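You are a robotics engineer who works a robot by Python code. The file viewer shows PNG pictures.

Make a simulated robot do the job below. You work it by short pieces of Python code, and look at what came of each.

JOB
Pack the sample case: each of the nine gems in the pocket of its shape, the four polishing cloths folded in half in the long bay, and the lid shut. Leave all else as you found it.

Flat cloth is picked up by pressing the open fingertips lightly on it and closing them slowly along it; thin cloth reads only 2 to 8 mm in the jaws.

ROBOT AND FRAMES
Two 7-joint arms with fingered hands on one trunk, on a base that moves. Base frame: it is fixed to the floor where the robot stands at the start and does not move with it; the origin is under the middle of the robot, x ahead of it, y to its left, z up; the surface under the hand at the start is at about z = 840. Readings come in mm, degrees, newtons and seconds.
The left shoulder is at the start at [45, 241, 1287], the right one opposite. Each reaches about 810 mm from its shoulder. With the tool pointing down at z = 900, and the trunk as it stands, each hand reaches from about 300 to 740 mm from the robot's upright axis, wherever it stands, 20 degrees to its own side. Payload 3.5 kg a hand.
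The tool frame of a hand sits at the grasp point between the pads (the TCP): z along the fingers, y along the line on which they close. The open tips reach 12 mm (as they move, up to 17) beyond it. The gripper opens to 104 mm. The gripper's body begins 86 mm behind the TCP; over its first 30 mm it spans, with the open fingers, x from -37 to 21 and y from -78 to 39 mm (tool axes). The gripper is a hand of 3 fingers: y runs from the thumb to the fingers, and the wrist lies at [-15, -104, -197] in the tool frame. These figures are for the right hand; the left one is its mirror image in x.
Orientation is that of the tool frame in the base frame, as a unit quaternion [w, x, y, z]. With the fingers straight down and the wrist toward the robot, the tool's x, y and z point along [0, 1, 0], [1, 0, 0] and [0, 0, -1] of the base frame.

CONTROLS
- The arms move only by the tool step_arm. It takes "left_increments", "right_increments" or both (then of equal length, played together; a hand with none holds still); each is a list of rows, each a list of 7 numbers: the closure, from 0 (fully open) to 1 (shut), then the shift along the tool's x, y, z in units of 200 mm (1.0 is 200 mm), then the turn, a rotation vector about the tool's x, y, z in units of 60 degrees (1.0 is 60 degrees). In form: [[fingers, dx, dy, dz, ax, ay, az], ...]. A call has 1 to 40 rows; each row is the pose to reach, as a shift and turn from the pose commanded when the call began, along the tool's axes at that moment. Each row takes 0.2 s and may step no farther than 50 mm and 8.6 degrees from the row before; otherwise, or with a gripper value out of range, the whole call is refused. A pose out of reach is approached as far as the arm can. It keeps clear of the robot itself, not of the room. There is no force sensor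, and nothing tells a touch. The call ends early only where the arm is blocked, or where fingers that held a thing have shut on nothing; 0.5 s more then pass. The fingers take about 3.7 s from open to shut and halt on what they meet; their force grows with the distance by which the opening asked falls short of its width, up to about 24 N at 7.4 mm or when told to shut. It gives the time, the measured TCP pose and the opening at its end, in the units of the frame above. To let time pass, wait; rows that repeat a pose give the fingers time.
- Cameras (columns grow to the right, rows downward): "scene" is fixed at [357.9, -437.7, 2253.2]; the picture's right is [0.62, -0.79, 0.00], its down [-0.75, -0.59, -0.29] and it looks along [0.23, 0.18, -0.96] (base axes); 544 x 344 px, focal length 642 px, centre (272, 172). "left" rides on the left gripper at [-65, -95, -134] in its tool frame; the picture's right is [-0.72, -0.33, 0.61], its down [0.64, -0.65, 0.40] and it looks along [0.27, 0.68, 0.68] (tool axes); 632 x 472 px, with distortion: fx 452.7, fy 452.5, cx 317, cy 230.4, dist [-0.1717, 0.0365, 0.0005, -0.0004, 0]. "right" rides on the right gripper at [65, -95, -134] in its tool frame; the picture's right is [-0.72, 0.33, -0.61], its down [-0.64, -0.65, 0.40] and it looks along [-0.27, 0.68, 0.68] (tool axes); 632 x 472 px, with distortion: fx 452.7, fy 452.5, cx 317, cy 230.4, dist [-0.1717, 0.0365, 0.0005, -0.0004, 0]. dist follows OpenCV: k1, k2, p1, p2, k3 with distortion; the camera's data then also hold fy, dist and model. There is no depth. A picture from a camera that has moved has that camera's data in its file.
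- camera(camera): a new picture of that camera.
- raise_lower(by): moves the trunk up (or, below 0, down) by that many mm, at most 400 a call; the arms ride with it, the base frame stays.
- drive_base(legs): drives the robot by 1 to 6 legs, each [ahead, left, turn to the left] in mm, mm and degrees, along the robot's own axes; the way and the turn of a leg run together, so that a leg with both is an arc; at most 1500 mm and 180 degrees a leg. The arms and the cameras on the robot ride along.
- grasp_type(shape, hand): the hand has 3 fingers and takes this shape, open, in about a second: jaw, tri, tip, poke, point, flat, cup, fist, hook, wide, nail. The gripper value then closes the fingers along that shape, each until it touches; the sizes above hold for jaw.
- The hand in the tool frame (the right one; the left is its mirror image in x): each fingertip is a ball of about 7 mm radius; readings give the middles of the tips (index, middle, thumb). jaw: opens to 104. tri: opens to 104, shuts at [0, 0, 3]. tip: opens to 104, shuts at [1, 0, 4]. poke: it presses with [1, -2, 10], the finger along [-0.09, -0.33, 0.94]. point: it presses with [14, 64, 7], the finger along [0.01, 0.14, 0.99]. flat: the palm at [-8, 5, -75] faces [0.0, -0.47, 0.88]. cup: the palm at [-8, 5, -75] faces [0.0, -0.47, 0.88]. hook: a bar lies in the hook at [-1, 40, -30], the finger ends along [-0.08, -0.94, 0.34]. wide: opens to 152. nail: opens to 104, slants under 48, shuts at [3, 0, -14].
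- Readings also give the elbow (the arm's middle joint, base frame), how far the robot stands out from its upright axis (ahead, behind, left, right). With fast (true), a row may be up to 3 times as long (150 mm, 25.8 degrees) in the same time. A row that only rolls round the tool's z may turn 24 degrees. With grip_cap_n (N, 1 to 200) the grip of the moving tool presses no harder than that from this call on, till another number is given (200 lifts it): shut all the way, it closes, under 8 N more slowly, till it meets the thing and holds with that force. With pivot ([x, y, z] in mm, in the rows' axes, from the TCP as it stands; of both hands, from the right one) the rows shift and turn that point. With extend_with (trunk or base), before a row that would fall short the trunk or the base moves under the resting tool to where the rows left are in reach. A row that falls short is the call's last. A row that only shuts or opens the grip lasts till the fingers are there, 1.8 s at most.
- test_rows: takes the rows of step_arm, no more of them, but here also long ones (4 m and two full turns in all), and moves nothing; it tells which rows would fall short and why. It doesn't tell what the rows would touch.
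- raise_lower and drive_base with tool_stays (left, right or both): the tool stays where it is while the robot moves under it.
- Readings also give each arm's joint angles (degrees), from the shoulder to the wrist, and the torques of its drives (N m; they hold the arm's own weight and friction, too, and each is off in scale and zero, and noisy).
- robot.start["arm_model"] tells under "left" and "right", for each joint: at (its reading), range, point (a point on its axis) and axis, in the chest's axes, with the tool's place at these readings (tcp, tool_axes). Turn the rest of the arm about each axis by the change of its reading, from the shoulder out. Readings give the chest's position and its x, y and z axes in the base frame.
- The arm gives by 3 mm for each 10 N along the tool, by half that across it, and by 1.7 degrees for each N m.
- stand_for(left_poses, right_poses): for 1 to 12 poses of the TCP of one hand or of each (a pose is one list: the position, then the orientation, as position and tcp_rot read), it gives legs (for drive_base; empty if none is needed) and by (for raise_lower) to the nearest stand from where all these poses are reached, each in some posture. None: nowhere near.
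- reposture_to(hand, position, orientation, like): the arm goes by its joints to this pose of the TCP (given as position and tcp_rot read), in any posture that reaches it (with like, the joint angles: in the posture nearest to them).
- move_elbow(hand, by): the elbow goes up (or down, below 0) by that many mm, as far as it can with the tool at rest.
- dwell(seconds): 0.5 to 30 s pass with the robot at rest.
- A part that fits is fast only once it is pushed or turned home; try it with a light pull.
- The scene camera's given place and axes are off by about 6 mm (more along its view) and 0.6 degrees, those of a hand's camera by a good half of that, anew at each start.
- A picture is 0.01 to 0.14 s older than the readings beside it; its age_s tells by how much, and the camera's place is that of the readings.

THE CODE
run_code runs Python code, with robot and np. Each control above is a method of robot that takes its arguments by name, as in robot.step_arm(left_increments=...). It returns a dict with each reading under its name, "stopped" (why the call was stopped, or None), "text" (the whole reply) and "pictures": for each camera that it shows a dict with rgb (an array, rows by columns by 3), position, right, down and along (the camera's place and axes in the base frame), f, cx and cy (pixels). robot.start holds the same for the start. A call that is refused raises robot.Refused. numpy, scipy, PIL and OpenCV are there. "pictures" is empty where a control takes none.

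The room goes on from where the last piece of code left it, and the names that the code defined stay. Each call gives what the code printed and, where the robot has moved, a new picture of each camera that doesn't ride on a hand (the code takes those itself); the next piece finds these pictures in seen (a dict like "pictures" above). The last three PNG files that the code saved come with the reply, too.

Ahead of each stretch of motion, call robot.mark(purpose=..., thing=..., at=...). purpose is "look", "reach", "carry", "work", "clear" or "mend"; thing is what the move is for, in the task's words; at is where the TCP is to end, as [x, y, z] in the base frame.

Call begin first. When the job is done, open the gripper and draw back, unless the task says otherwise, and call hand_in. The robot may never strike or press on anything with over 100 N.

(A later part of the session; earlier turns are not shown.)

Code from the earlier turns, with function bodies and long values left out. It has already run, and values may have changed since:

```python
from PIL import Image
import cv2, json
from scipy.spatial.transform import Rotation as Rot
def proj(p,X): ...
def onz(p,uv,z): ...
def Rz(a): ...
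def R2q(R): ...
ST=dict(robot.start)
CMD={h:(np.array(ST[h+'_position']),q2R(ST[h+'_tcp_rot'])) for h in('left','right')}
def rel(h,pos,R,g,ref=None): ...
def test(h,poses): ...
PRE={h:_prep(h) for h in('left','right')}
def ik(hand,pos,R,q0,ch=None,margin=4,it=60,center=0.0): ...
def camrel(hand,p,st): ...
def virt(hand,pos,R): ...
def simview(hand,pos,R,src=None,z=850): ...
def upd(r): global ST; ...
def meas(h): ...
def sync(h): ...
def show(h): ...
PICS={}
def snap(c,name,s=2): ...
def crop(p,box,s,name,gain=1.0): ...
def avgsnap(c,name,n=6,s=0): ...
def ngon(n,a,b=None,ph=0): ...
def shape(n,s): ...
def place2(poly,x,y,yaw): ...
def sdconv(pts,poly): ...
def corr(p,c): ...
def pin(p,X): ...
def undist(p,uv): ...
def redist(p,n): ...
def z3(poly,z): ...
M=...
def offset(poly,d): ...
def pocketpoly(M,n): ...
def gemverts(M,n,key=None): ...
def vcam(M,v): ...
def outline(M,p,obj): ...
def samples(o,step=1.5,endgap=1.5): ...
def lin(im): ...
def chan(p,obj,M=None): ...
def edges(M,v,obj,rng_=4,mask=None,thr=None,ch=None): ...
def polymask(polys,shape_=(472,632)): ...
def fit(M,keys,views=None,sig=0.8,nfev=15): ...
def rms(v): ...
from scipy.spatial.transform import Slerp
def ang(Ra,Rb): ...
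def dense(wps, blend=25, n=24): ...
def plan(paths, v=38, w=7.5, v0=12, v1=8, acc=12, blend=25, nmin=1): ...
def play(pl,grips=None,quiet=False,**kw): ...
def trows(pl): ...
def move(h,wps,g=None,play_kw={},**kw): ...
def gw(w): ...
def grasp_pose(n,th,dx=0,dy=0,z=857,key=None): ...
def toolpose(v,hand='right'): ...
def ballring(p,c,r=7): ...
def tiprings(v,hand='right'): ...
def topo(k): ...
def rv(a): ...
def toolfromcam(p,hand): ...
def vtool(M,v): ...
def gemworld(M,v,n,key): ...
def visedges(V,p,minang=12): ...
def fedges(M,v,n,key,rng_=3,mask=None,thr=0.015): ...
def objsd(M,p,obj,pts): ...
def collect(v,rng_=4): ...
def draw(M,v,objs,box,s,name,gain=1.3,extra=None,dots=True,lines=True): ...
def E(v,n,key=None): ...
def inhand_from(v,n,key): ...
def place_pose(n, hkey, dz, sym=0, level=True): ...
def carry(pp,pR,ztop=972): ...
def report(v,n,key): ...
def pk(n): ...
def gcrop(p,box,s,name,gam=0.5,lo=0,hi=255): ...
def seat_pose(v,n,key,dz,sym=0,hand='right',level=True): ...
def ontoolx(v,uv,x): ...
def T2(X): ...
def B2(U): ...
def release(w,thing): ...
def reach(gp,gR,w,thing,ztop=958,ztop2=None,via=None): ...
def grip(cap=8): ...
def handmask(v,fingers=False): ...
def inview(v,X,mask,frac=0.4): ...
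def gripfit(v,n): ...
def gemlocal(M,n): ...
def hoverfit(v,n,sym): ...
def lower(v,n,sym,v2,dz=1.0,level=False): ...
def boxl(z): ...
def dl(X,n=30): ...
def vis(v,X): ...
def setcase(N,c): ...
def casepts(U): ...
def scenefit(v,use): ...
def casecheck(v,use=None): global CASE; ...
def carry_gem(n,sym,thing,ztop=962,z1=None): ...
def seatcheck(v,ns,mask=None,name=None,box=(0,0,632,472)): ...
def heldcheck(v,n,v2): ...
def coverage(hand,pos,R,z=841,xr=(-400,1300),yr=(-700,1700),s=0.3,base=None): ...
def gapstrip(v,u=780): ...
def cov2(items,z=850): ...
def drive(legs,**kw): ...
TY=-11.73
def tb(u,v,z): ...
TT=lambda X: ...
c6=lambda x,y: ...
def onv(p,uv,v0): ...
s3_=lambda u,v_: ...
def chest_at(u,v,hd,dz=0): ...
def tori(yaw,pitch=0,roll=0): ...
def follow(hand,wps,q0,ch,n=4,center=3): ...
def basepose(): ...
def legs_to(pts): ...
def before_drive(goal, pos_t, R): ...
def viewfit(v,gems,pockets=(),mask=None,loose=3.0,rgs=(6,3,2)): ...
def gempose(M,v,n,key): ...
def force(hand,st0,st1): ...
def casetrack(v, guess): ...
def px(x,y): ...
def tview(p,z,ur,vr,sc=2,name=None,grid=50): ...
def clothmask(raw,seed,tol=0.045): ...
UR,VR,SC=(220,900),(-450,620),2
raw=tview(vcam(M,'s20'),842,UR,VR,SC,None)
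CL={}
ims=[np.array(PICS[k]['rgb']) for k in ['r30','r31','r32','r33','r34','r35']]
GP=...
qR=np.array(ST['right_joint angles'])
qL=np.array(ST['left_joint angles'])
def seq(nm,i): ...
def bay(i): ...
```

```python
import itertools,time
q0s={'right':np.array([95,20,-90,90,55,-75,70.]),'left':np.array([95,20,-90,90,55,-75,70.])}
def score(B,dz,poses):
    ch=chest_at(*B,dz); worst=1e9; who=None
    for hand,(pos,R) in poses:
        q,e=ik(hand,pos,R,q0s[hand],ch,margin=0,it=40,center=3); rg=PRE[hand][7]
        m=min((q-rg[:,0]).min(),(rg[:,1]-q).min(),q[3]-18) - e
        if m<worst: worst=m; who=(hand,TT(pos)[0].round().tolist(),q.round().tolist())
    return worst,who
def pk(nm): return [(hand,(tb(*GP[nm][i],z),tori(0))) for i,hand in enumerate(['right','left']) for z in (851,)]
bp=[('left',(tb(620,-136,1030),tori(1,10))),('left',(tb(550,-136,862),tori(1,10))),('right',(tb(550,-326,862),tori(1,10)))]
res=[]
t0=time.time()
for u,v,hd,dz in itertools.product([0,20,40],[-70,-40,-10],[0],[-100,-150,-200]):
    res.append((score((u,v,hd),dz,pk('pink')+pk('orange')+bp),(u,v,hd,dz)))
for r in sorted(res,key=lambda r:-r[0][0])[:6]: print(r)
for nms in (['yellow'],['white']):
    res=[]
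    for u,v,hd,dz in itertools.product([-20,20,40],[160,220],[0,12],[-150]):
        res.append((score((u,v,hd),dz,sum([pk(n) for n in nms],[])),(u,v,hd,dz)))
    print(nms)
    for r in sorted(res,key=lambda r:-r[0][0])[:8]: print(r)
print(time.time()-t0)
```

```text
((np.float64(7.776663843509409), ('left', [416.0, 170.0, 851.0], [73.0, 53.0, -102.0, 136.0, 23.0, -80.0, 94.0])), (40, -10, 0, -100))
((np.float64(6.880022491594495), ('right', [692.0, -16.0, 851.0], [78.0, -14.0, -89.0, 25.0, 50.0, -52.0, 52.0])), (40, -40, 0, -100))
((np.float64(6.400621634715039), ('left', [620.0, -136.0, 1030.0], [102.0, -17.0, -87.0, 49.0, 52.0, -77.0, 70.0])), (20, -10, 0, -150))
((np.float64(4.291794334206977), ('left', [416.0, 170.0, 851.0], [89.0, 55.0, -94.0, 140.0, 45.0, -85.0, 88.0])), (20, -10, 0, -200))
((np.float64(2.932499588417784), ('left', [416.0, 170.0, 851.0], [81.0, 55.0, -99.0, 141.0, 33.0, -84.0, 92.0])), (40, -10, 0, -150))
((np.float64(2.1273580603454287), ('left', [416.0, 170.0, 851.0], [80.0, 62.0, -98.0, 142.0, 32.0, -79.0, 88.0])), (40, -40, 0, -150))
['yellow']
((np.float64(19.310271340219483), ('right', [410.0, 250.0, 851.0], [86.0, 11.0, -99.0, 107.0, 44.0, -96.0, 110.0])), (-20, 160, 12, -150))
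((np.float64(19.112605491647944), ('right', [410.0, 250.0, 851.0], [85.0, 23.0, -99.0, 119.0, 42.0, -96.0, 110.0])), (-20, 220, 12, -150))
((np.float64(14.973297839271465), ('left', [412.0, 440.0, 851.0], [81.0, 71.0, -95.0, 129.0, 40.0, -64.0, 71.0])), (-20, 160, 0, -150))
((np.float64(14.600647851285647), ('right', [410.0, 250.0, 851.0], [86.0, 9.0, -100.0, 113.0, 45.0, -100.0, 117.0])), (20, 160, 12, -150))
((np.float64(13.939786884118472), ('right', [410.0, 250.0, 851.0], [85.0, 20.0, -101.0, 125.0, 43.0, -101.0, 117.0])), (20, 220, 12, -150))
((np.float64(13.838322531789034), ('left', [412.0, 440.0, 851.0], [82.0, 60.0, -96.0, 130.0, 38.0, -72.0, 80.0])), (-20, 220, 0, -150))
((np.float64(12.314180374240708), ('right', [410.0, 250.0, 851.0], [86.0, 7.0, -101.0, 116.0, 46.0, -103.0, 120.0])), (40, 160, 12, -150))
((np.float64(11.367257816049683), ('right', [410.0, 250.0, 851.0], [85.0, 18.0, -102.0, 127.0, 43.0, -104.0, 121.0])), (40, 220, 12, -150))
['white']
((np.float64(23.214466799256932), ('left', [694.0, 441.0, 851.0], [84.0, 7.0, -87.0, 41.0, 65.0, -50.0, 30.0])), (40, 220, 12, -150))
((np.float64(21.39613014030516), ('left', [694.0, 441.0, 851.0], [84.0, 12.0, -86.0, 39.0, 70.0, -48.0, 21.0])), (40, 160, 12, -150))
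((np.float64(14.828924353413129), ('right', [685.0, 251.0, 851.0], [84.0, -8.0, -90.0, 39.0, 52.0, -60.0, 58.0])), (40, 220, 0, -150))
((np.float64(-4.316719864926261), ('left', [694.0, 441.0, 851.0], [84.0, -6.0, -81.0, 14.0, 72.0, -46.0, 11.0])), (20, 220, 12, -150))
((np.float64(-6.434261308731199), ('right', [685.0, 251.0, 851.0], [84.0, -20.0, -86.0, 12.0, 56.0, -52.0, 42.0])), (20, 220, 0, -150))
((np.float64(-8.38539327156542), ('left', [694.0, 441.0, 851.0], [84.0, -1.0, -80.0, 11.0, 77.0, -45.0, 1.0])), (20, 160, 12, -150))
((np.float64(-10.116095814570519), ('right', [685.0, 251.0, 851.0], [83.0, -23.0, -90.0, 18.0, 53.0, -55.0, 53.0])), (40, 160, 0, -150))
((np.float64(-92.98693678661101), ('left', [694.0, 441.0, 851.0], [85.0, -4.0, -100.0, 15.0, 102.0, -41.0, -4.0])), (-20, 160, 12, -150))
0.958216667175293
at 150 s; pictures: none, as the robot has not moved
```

```python
GOAL=(36,-20,0); DZ=-110
ch=chest_at(*GOAL,DZ)
for i,(hand,q) in enumerate([('right',qR),('left',qL)]):
    w=seq('pink',i)+bay(i)+seq('orange',i)+bay(i)[:1]
    q,e=ik(hand,*w[0],q,ch,it=100,center=3)
    print(hand,[(o[0],o[1]) for o in follow(hand,w,q,ch)])
pr,Rr=before_drive(GOAL,tb(410,-30,1085),tori(-1.5,1)); pl_,Rl=before_drive(GOAL,tb(425,185,1085),tori(-1.5,1))
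p0,Rc=CMD['right']; l0,Lc=CMD['left']
sl=Slerp([0,1],Rot.from_matrix([Lc,Rl]))
pl=plan({'right':[(p0+[0,0,65],Rc),(pr,Rr)],'left':[(l0+(pl_-l0)*0.25,sl(0.25).as_matrix()),(pl_,Rl)]},blend=30)
n=len(pl['right']); t=trows(pl); print(n,t)
if 'short' not in t:
    robot.mark(purpose='clear',thing='square gem',at=pr.round().tolist())
    gr=[gw(38) if q[0][2]<945 else gw(60) for q in pl['right']]
    play(pl,{'right':gr,'left':gw(60)})
```

```text
right [(0, 18), (0, 18), (0, 16), (0, 43), (0, 31), (0, 26), (0, 20), (0, 15), (0, 23), (0, 32)]
left [(13, 4), (13, 4), (0, 11), (0, 10), (0, 12), (0, 15), (0, 28), (0, 50), (0, 35), (0, 11)]
11 every row is in reach
left fingertips at the last pose, as now bent (base frame): [[145.0, -86.0, 1083.0], [134.0, -73.0, 1082.0], [58.0, -163.0, 1082.0]]
right fingertips at the last pose, as now bent (base frame): [[257.0, -262.0, 1082.0], [269.0, -272.0, 1081.0], [226.0, -299.0, 1081.0]]
right t=152.6 pos [ 244.  -281.7 1084.7] yaw 44.5 z-axis [   1.2    1.2 -100. ] w 58.9 q [  90.   15.  -88.  128.   51. -108.  107.] stopped: None
   err [ 0.4  0.1 -0.3] 0.1 deg tips [[6.3, 37.6, 3.1], [-11.0, 37.2, 4.0], [0.6, -37.7, 2.7]]
left t=152.6 pos [ 100.1 -121.8 1085.2] yaw 44.4 z-axis [   0.8    1.4 -100. ] w 59.8 q [ 125.   56. -126.  144.   53.  -69.   94.] stopped: None
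   err [ 0.7 -0.1  0.2] 0.3 deg tips [[-5.9, 36.7, 3.7], [10.7, 36.7, 5.1], [0.0, -37.5, 3.0]]
at 153 s; pictures: scene
```

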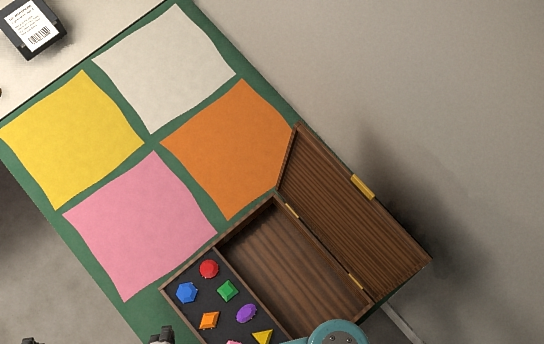

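```python
res=[]
hov=[('left',(tb(416,170,1020),tori(0)))]
for u,v,hd,dz in itertools.product([0,15],[-80,-60,-40],[0,-5],[-70,-110]):
    res.append((score((u,v,hd),dz,pk('pink')+bp+hov),(u,v,hd,dz)))
for r in sorted(res,key=lambda r:-r[0][0])[:8]: print(r)
def simlegs(legs,n=12):
    cur=basepose().copy(); out=[]
    for a,l,t in legs:
        for k in range(n):
            d=Rz(cur[2]+t/n/2)[:2,:2]@np.array([a,l])/n; cur=cur+np.r_[d,t/n]; out.append(cur.copy())
    return np.array(out)
legs=legs_to([(15,-400,40),(5,-65,0)]); P_=simlegs(legs); print(legs,np.hypot(P_[:,0]-298,P_[:,1]+350).min(),P_[::3].round())
```

```text
((np.float64(8.063338853676335), ('left', [416.0, 170.0, 1020.0], [99.0, 69.0, -86.0, 136.0, 63.0, -81.0, 69.0])), (0, -80, 0, -110))
((np.float64(7.909997066532561), ('left', [416.0, 170.0, 1020.0], [100.0, 60.0, -87.0, 136.0, 62.0, -85.0, 77.0])), (0, -40, 0, -110))
((np.float64(7.822043702477082), ('left', [416.0, 170.0, 1020.0], [99.0, 64.0, -86.0, 136.0, 62.0, -83.0, 73.0])), (0, -60, 0, -110))
((np.float64(7.397883582331159), ('left', [416.0, 170.0, 1020.0], [93.0, 69.0, -89.0, 137.0, 55.0, -77.0, 72.0])), (0, -80, 0, -70))
((np.float64(7.243356157067113), ('left', [416.0, 170.0, 1020.0], [94.0, 60.0, -90.0, 137.0, 54.0, -82.0, 79.0])), (0, -40, 0, -70))
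((np.float64(7.154656785483621), ('left', [416.0, 170.0, 1020.0], [94.0, 65.0, -90.0, 137.0, 54.0, -79.0, 75.0])), (0, -60, 0, -70))
((np.float64(4.789919079546434), ('left', [416.0, 170.0, 1020.0], [99.0, 70.0, -86.0, 139.0, 63.0, -82.0, 71.0])), (15, -80, 0, -110))
((np.float64(4.629972586002548), ('left', [416.0, 170.0, 1020.0], [100.0, 61.0, -87.0, 139.0, 62.0, -86.0, 79.0])), (15, -40, 0, -110))
[[55.829945295871696, 145.627675804674, -17.730000000000018], [107.34655446488397, 324.7725900316478, -40.0]] 279.29769095194615 [[  80. -527.   56.]
 [  59. -494.   52.]
 [  40. -460.   47.]
 [  24. -424.   43.]
 [   5. -373.   37.]
 [ -15. -290.   27.]
 [ -20. -205.   17.]
 [ -10. -120.    7.]]
at 153 s; pictures: none, as the robot has not moved
```

```python
legs=legs_to([(15,-400,40),(0,-55,0)])
robot.mark(purpose='reach',thing='pink polishing cloth',at=tb(374,-65,975).round().tolist())
r=drive(legs); print(basepose())
if not r['stopped']:
    r=upd(robot.raise_lower(by=-110)); sync('left'); sync('right'); print(r['text'])
    pr=avgsnap('right','r48',3); pl_=avgsnap('left','l8',3)
    Image.fromarray(np.hstack([pl_['rgb'],pr['rgb']])).resize((1896,708)).save('a.png')
```

```text
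base [-10.8, -57.3, -11.5] stands out [460.0, 240.0, 550.0, 350.0] stopped None
left t=156.2 pos [ 408.3   65.7 1085.2] yaw -13.3 z-axis [   1.7   -0.5 -100. ] w 59.8 q [ 125.   56. -126.  144.   53.  -69.   94.] stopped: None
right t=156.2 pos [ 350.4 -141.1 1084.6] yaw -13.2 z-axis [   1.7   -0.5 -100. ] w 58.9 q [  90.   15.  -88.  128.   51. -107.  107.] stopped: None
[  1.07 -58.3    0.23]
time: 158.1
left_position: [419.3, 63.6, 949.3]
left_tcp_rot: [-0.021, 0.784, 0.62, -0.02]
left_gripper_width: 59.8
left_shape: jaw
left_fingertips: [[-5.9, 36.7, 3.7], [10.7, 36.7, 5.1], [0.0, -37.5, 3.0]]
left_joint angles: [117.0, 59.3, -116.3, 143.8, 52.3, -73.5, 90.3]
left_joint torques: [7.85, -3.31, 3.89, -1.16, -0.79, 0.07, 0.32]
left_elbow: [325.0, 372.0, 1219.0]
right_position: [349.3, -141.1, 975.4]
right_tcp_rot: [0.006, 0.784, 0.621, 0.006]
right_gripper_width: 58.9
right_shape: jaw
right_fingertips: [[6.3, 37.6, 3.1], [-11.0, 37.2, 4.0], [0.6, -37.7, 2.7]]
right_joint angles: [89.4, 12.7, -84.2, 132.1, 49.8, -115.3, 109.3]
right_joint torques: [9.48, 1.01, 5.35, 1.23, -0.49, 0.2, 0.23]
right_elbow: [294.9, -403.0, 1130.0]
trunk travel left (down, up): [-272.0, 482.0]
robot x, y, heading: [-10.7, -57.0, -11.5]
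stands out: [470.0, 240.0, 560.0, 350.0]
chest position: [39.6, -66.3, 1178.5]
chest axes: [[0.9687, -0.1976, -0.15], [0.1999, 0.9798, 0.0001], [0.1469, -0.0301, 0.9887]]
the left hand was carried 11.0 mm aside
at 158 s; pictures: scene, a.png
```

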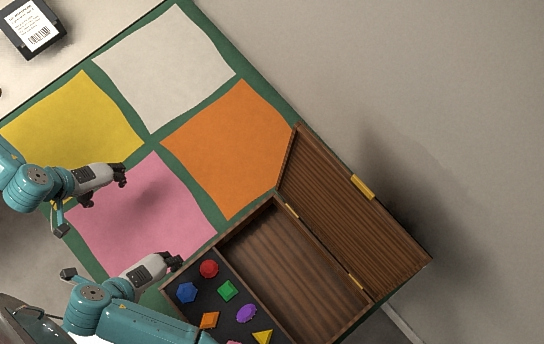

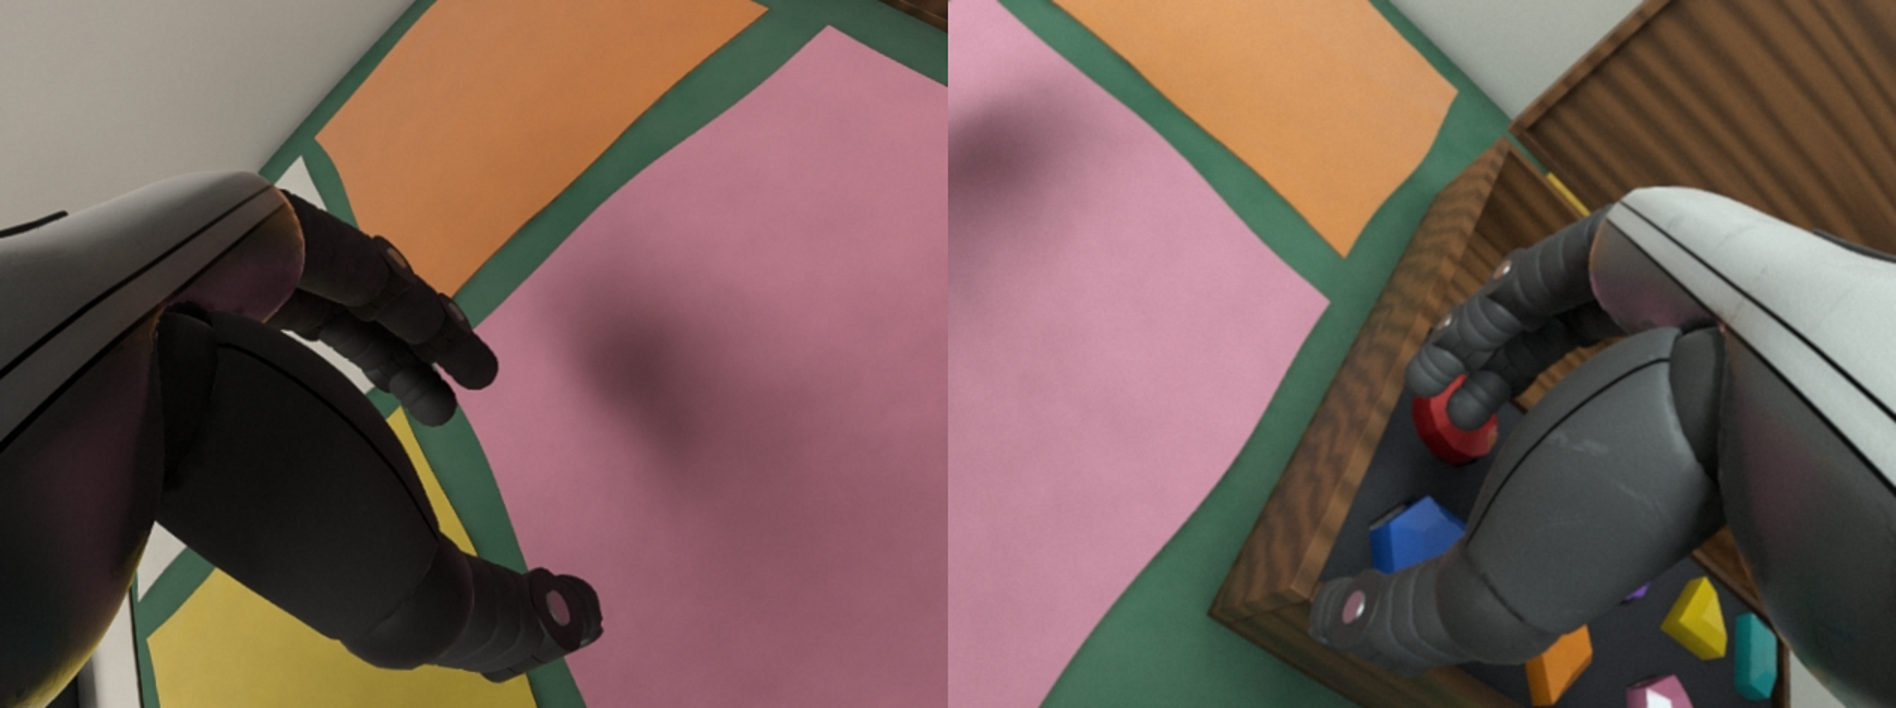

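```python
def tpt(v,pts,z=842,sc=1.0,off=(0,0)):
    p=vcam(M,v); uv=(np.array(pts,float)-off+0.5)/sc-0.5
    return TT(onz(p,uv,z))[:,:2].round(1)
print('right',tpt('r48',[(1329,301),(1345,258),(1456,93)],842,1.5,(948,0)))
print('left',tpt('l8',[(828,25),(769,8),(315,138),(302,156),(401,407)],842,1.5))
print('case corner',tpt('r48',[(1209,614)],841,1.5,(948,0)), TT(casepts([[460,-77,840]])))
show('left'); show('right')
for hand,i in(('right',0),('left',1)):
    print(hand,test(hand,[(tb(*GP['pink'][i],930),tori(-2,1)),(tb(*GP['pink'][i],851),tori(-2,1)),(tb(*GP['pink'][i],940),tori(-2,1)),(tb(GP['pink'][i][0]+30,GP['pink'][i][1],1020),tori(-2,1))]))
print(robot.test_rows(**{hand+'_increments':[rel(hand,tb(*GP['pink'][i],z),tori(-2,1),0) for z in(930,890,851)] for hand,i in(('right',0),('left',1))})['text'])
print(robot.test_rows(**{hand+'_increments':[rel(hand,tb(GP['pink'][i][0],GP['pink'][i][1]+(8,-8)[i],z),tori(-2,1),0) for z in(930,890,851)] for hand,i in(('right',0),('left',1))})['text'])
```

```text
right [[527.4 -49.9]
 [561.7 -44.3]
 [806.4 -44.4]]
left [[531.5 -58.8]
 [566.8 -52.8]
 [822.4 201.5]
 [817.9 219.1]
 [537.  224.9]]
case corner [[355.5 -74.7]] [[352.2  -78.29 840.  ]]
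left t=158.1 pos [419.3  63.6 949.3] yaw -13.3 z-axis [ -5.7   0.8 -99.8] w 59.8 q [ 117.   59. -116.  144.   52.  -74.   90.] stopped: None
right t=158.1 pos [ 349.3 -141.1  975.4] yaw -13.2 z-axis [   1.7   -0.2 -100. ] w 58.9 q [  89.   13.  -84.  132.   50. -115.  109.] stopped: None
right every row is in reach
right fingertips at the last pose, as now bent (base frame): [[461.0, -112.0, 1016.0], [457.0, -128.0, 1016.0], [387.0, -100.0, 1016.0]]
left every row is in reach
left fingertips at the last pose, as now bent (base frame): [[506.0, 61.0, 1015.0], [510.0, 77.0, 1016.0], [434.0, 84.0, 1015.0]]
every row is in reach
left fingertips at the last pose, as now bent (base frame): [[476.0, 67.0, 847.0], [480.0, 84.0, 847.0], [405.0, 91.0, 846.0]]
right fingertips at the last pose, as now bent (base frame): [[432.0, -106.0, 847.0], [428.0, -122.0, 847.0], [357.0, -94.0, 847.0]]
every row is in reach
left fingertips at the last pose, as now bent (base frame): [[475.0, 59.0, 847.0], [479.0, 76.0, 847.0], [403.0, 83.0, 846.0]]
right fingertips at the last pose, as now bent (base frame): [[433.0, -98.0, 847.0], [429.0, -114.0, 847.0], [359.0, -86.0, 847.0]]
at 158 s; pictures: scene
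```

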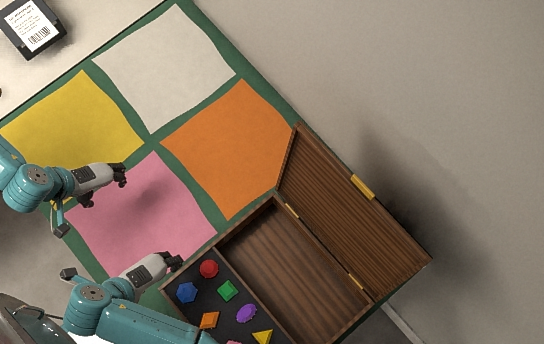

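```python
def gpose(nm,z,pitch=1):
    (ur,vr),(ul,vl)=GP[nm]; yaw=-np.degrees(np.arctan2(ul-ur,vl-vr))
    return {'right':(tb(ur,vr,z),tori(yaw,pitch)),'left':(tb(ul,vl,z),tori(yaw,pitch))}
def both(wps,grips=None,play_kw={},**kw):
    pl=plan({hd:[w[hd] for w in wps] for hd in('right','left')},**kw); t=trows(pl)
    if 'short' in t: print('NOT MOVED',t); return None
    return play(pl,grips,**play_kw)
def pair(a,b,name='a.png',n=3):
    pr=avgsnap('right',a,n); pl_=avgsnap('left',b,n)
    Image.fromarray(np.hstack([pl_['rgb'],pr['rgb']])).resize((1896,708),Image.BICUBIC).save(name)
GP['pink']=((406.5,-21),(415.5,169))
robot.mark(purpose='reach',thing='pink polishing cloth',at=gpose('pink',850.5)['right'][0].round().tolist())
st0=dict(ST)
both([gpose('pink',925),gpose('pink',850.5)],blend=25,v1=4,acc=9)
pair('r49','l9')
```

```text
right t=160.2 pos [ 395.3 -103.2  852.2] yaw -14.3 z-axis [   1.7   -0.2 -100. ] w 59.8 q [  87.    5. -105.  112.   38.  -95.  114.] stopped: None
   err [1.6 0.  1.7] 0.2 deg tips [[6.3, 37.6, 3.1], [-11.0, 37.2, 4.0], [-1.4, -37.9, 2.8]]
left t=160.2 pos [441.2  80.4 852.4] yaw -14.5 z-axis [   1.4   -0.2 -100. ] w 59.8 q [ 101.   60. -124.  136.   25.  -65.   95.] stopped: None
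   err [ 0.  -0.6  1.9] 0.2 deg tips [[-5.9, 36.7, 3.7], [10.7, 36.7, 5.1], [0.0, -37.5, 3.0]]
at 160 s; pictures: scene, a.png
```

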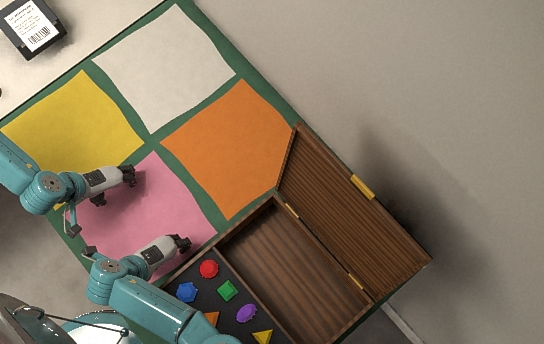

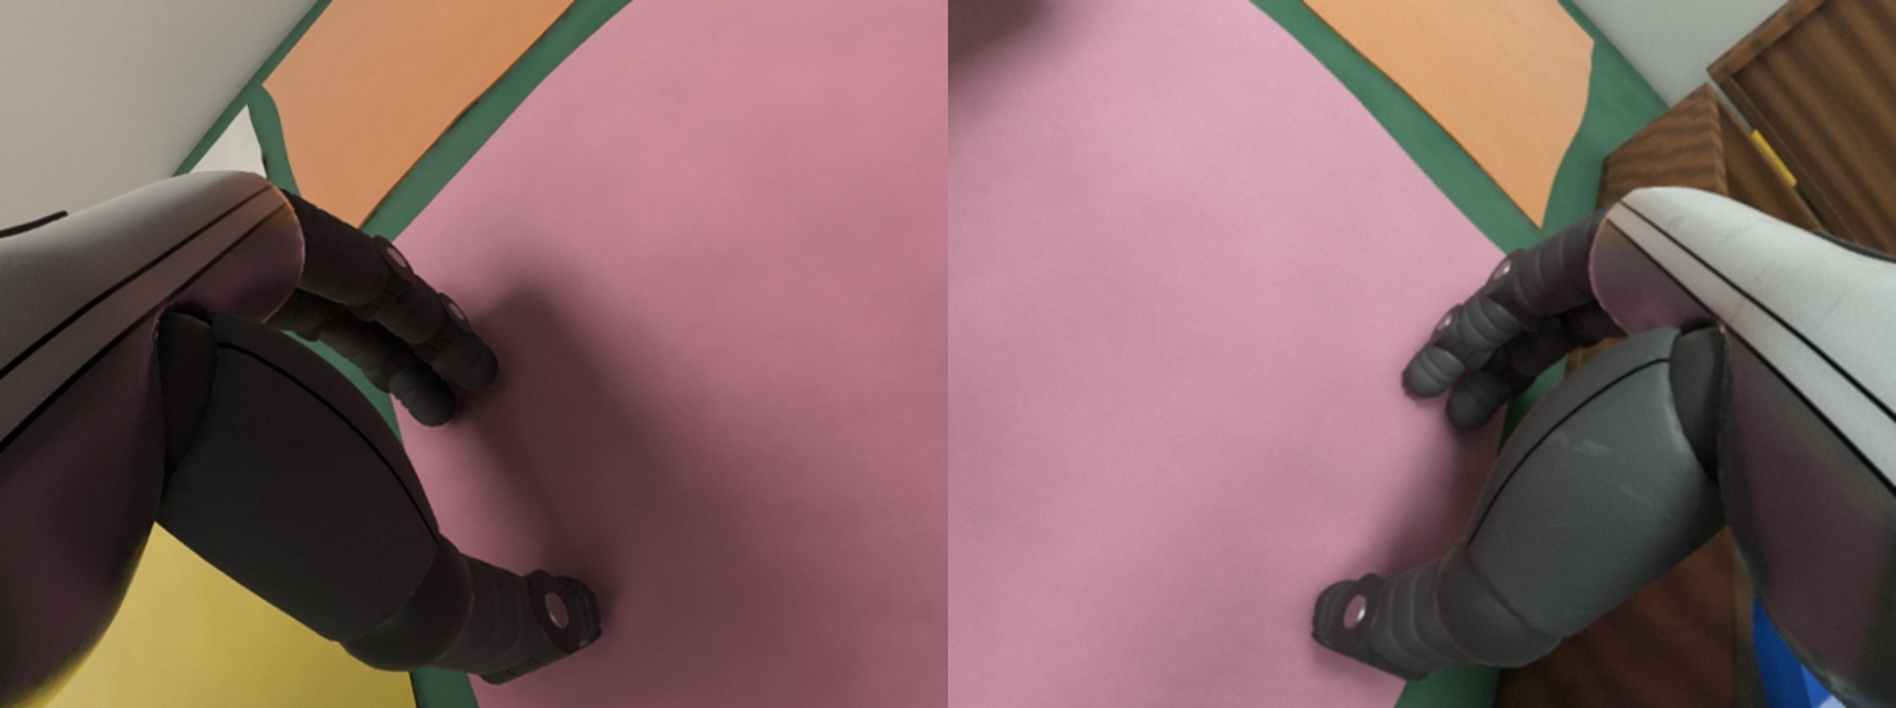

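```python
def pinch(w0=60,n=9):
    ws=list(np.linspace(w0,15,n+1)[1:])+[0]*3
    g=[gw(w) for w in ws]
    return play({hd:[CMD[hd]]*len(g) for hd in('right','left')},{'right':g,'left':g},grip_cap_n=200)
robot.mark(purpose='reach',thing='pink polishing cloth',at=CMD['right'][0].round().tolist())
r=pinch()
pair('r50','l10')
```

```text
STOPPED stopped in row 2 (right hand): the held thing left the tool; the commanded pose is now the measured one
time: 161.7
left_position: [442.4, 80.2, 851.9]
left_tcp_rot: [0.008, 0.791, 0.611, 0.008]
left_gripper_width: 26.9
left_shape: jaw
left_fingertips: [[-5.7, 19.8, 4.6], [10.6, 20.3, 3.6], [0.2, -17.0, 2.0]]
left_joint angles: [100.4, 60.1, -124.1, 136.4, 23.8, -65.3, 95.3]
left_joint torques: [7.69, -1.33, 3.48, 0.52, -0.26, 0.04, 0.17]
left_elbow: [326.0, 376.0, 1164.0]
right_position: [397.6, -103.8, 852.9]
right_tcp_rot: [0.006, 0.79, 0.613, 0.006]
right_gripper_width: 53.8
right_shape: jaw
right_fingertips: [[6.5, 32.1, 3.5], [-11.6, 31.5, 4.1], [0.1, -38.1, 2.7]]
right_joint angles: [87.0, 5.3, -105.1, 111.9, 38.1, -95.2, 114.1]
right_joint torques: [9.43, -0.49, 4.99, 2.59, -0.18, 0.1, 0.23]
right_elbow: [301.0, -365.0, 1106.0]
left joints allow a turn about the tool's z of: [50.0, -90.0]
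right joints allow a turn about the tool's z of: [80.0, -80.0]
trunk travel left (down, up): [-272.0, 482.0]
robot x, y, heading: [-10.7, -57.0, -11.5]
stands out: [480.0, 240.0, 560.0, 310.0]
chest position: [40.2, -66.4, 1177.9]
chest axes: [[0.9686, -0.1975, -0.1509], [0.1998, 0.9798, 0.0], [0.1478, -0.0302, 0.9885]]
stopped in row 2 (right hand): the held thing left the tool; the commanded pose is now the measured one
right t=161.7 pos [ 397.6 -103.8  852.9] yaw -14.4 z-axis [   1.7   -0.2 -100. ] w 53.8 q [  87.    5. -105.  112.   38.  -95.  114.] stopped: stopped in row 2 (right hand): the held thing left the tool; the commanded pose is now the measured one
   err [0. 0. 0.] 0.0 deg tips [[6.5, 32.1, 3.5], [-11.6, 31.5, 4.1], [0.1, -38.1, 2.7]]
left t=161.7 pos [442.4  80.2 851.9] yaw -14.6 z-axis [   2.2   -0.3 -100. ] w 26.9 q [ 100.   60. -124.  136.   24.  -65.   95.] stopped: stopped in row 2 (right hand): the held thing left the tool; the commanded pose is now the measured one
   err [0. 0. 0.] 0.0 deg tips [[-5.7, 19.8, 4.6], [10.6, 20.3, 3.6], [0.2, -17.0, 2.0]]
at 162 s; pictures: scene, a.png
```

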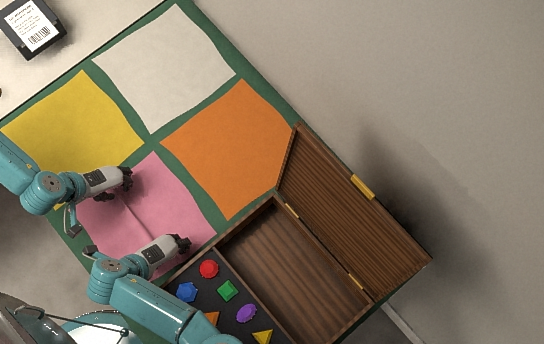

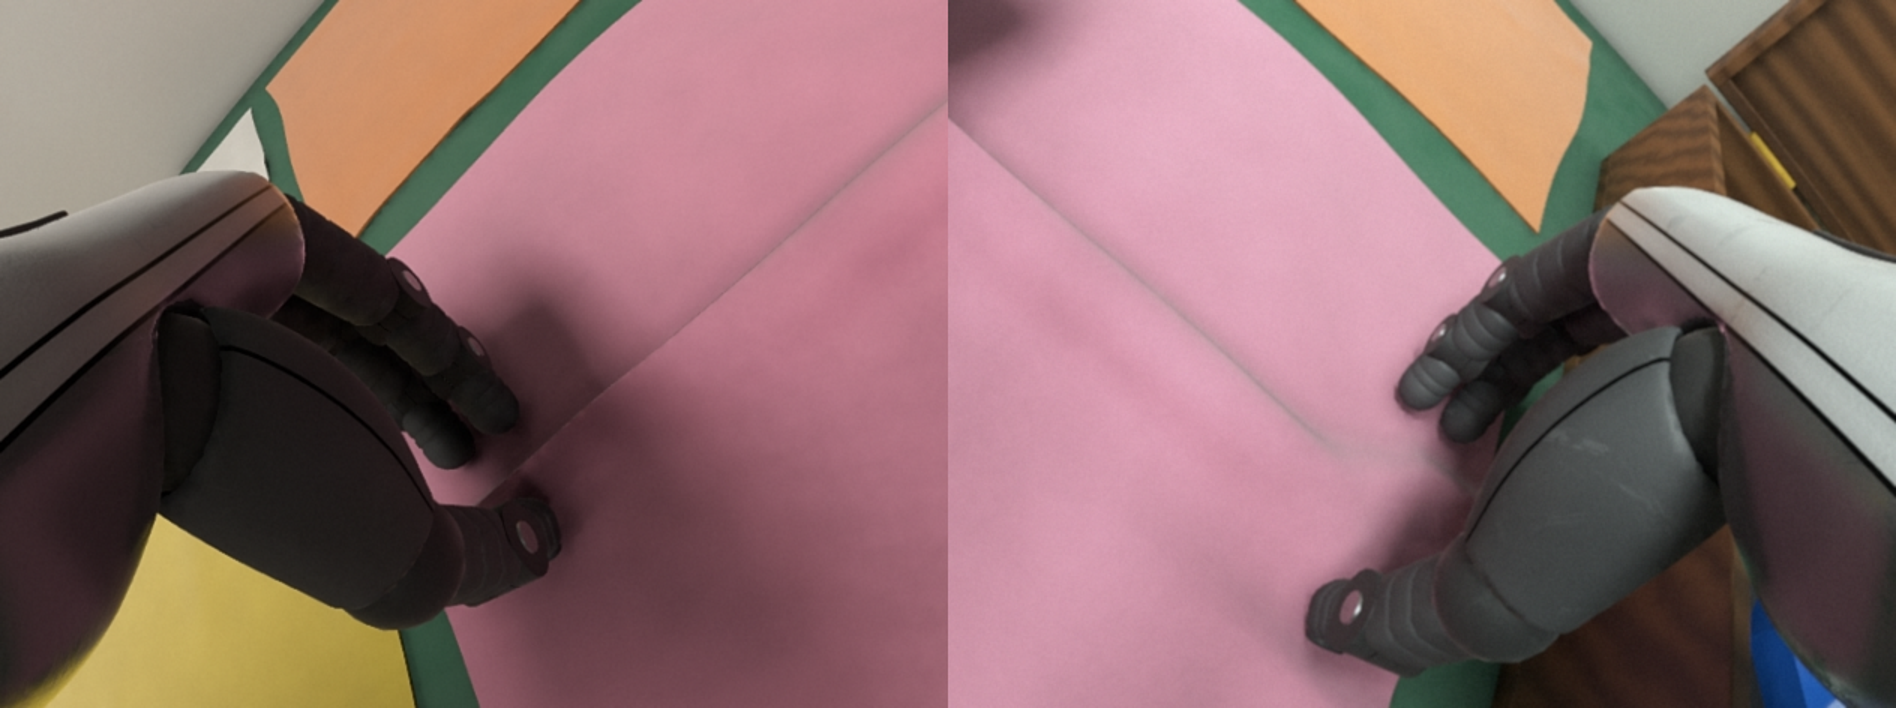

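```python
g=gpose('pink',851.0)
robot.mark(purpose='reach',thing='pink polishing cloth',at=g['right'][0].round().tolist())
r=play({hd:[g[hd]]*2 for hd in g},{'right':1.0,'left':1.0})
pair('r51','l11')
```

```text
right t=162.8 pos [ 391.7 -101.8  852.9] yaw -14.2 z-axis [   1.1   -0.1 -100. ] w 28.5 q [  87.    5. -105.  113.   38.  -96.  114.] stopped: None
   err [-2.   1.4  1.9] 0.4 deg tips [[6.2, 12.6, 4.8], [-10.9, 18.3, 4.0], [-0.3, -32.2, 4.0]]
left t=162.8 pos [441.3  81.  850.9] yaw -14.6 z-axis [   2.2   -0.3 -100. ] w 10.6 q [ 100.   60. -124.  136.   24.  -65.   95.] stopped: None
   err [ 0.1  0.  -0.1] 0.4 deg tips [[-5.2, 9.8, 1.8], [11.0, 7.2, 0.7], [-2.5, -2.7, -0.5]]
at 164 s; pictures: scene, a.png
```

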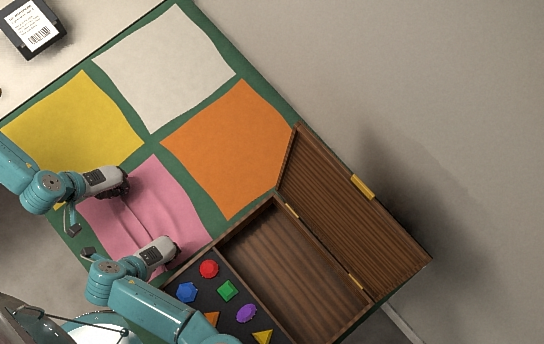

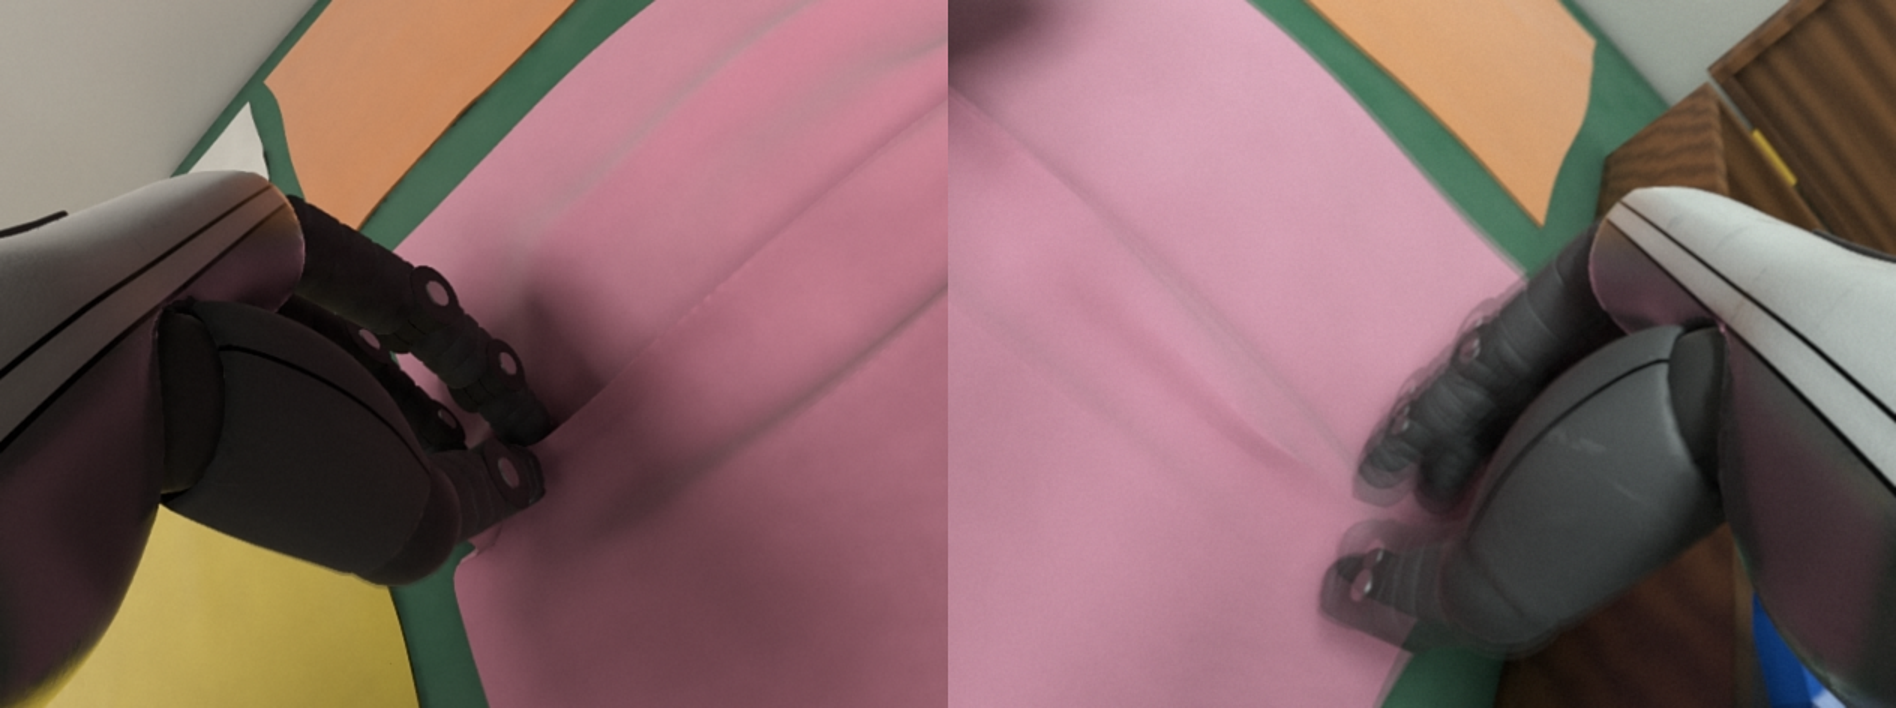

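```python
r=upd(robot.camera(camera='scene')); print({k:v for k,v in r.items() if k not in('pictures','text')})
pair('r52','l12',n=2)
p=avgsnap('scene','s21',4); tview(vcam(M,'s21'),843,(250,600),(-120,280),3,'b.png');
```

```text
{'stopped': None, 'taken': ''}
at 164 s; pictures: a.png, b.png
```

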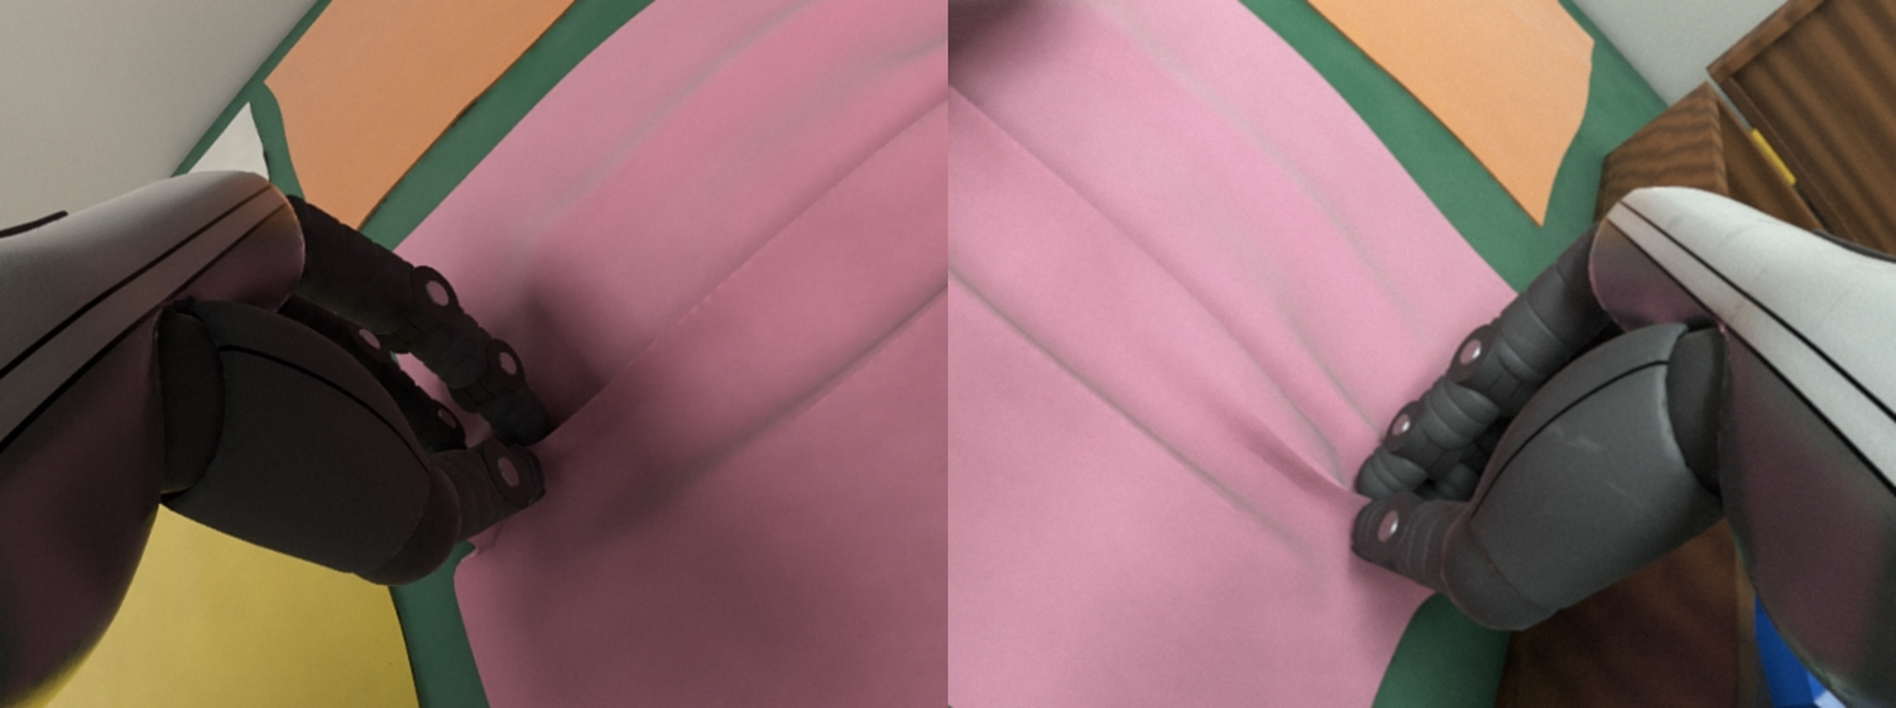

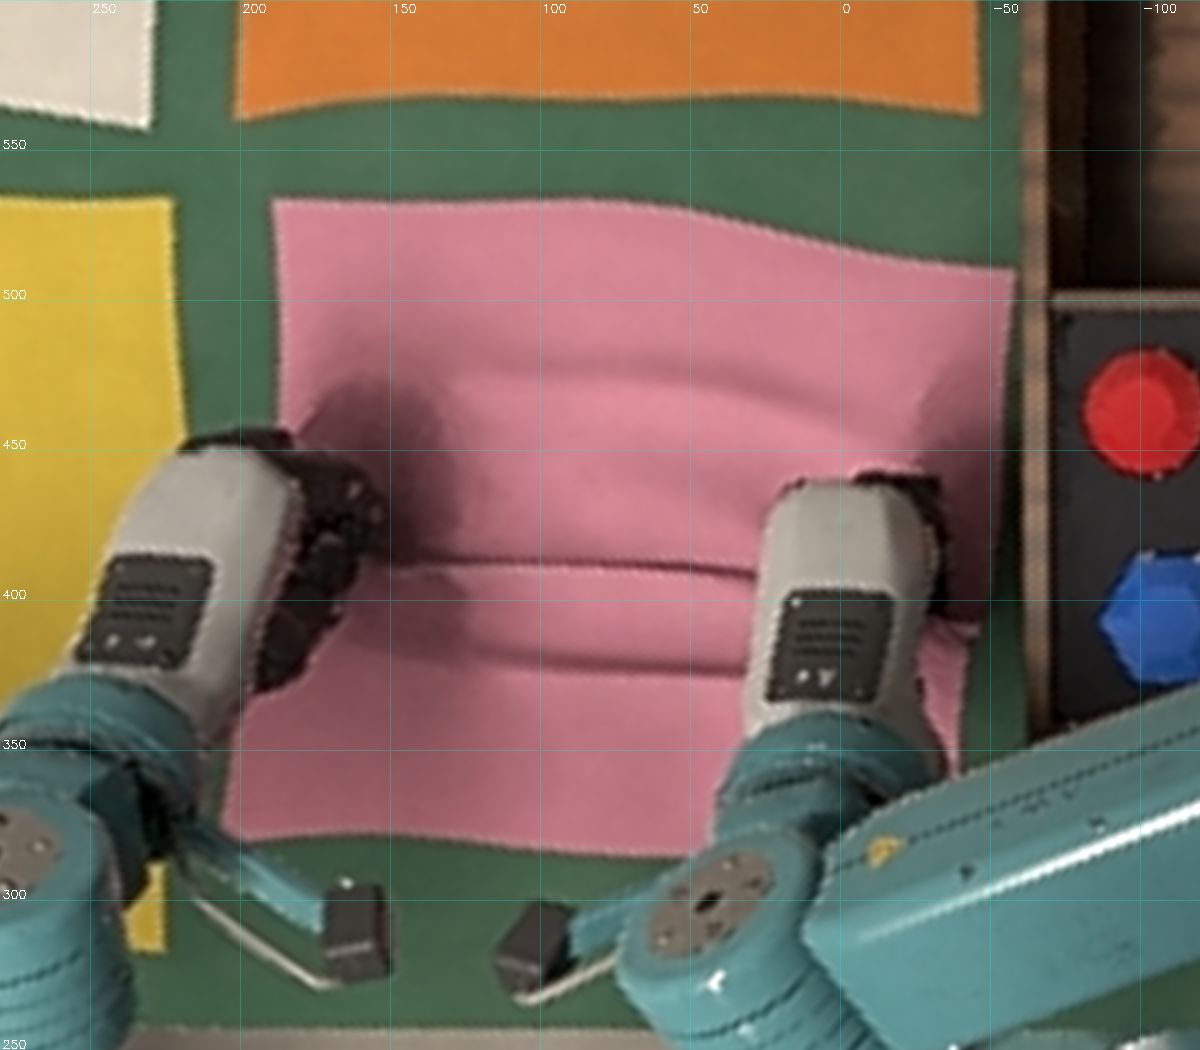

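```python
def hp(u,v,z,yaw=0,pitch=0,sp=190,du=0):
    d=Rz(yaw)[:2,:2]@np.array([du/2,sp/2])
    return {'right':(tb(u-d[0],v-d[1],z),tori(yaw,pitch)),'left':(tb(u+d[0],v+d[1],z),tori(yaw,pitch))}
w1=hp(412,74,920,-2,0,191,2); w2=hp(450,70,1035,0,0,191,0)
robot.mark(purpose='work',thing='pink polishing cloth',at=w2['right'][0].round().tolist())
both([w1,w2],v=28,v0=6,acc=6)
pair('r53','l13',n=2)
p=avgsnap('scene','s22',3); crop(p,(0,90,300,344),4,'b.png')
```

```text
right t=167.0 pos [ 434.5 -116.1 1034.6] yaw -12.0 z-axis [   0.6   -0.1 -100. ] w 0.0 q [107.  10. -87. 111.  63. -98.  99.] stopped: None
   err [-0.9  0.4 -0.4] 0.4 deg tips [[6.0, -4.2, 1.8], [-12.1, -3.8, 0.6], [-1.3, -13.8, 2.1]]
left t=167.0 pos [ 474.5   70.3 1034.7] yaw -11.4 z-axis [  -0.    -0.3 -100. ] w 1.0 q [ 128.   60. -110.  134.   68.  -74.   78.] stopped: None
   err [ 0.3 -0.3 -0.3] 0.3 deg tips [[-11.3, 10.5, 3.9], [11.0, 0.2, 0.7], [-5.2, -0.8, -0.5]]
at 168 s; pictures: scene, a.png, b.png
```

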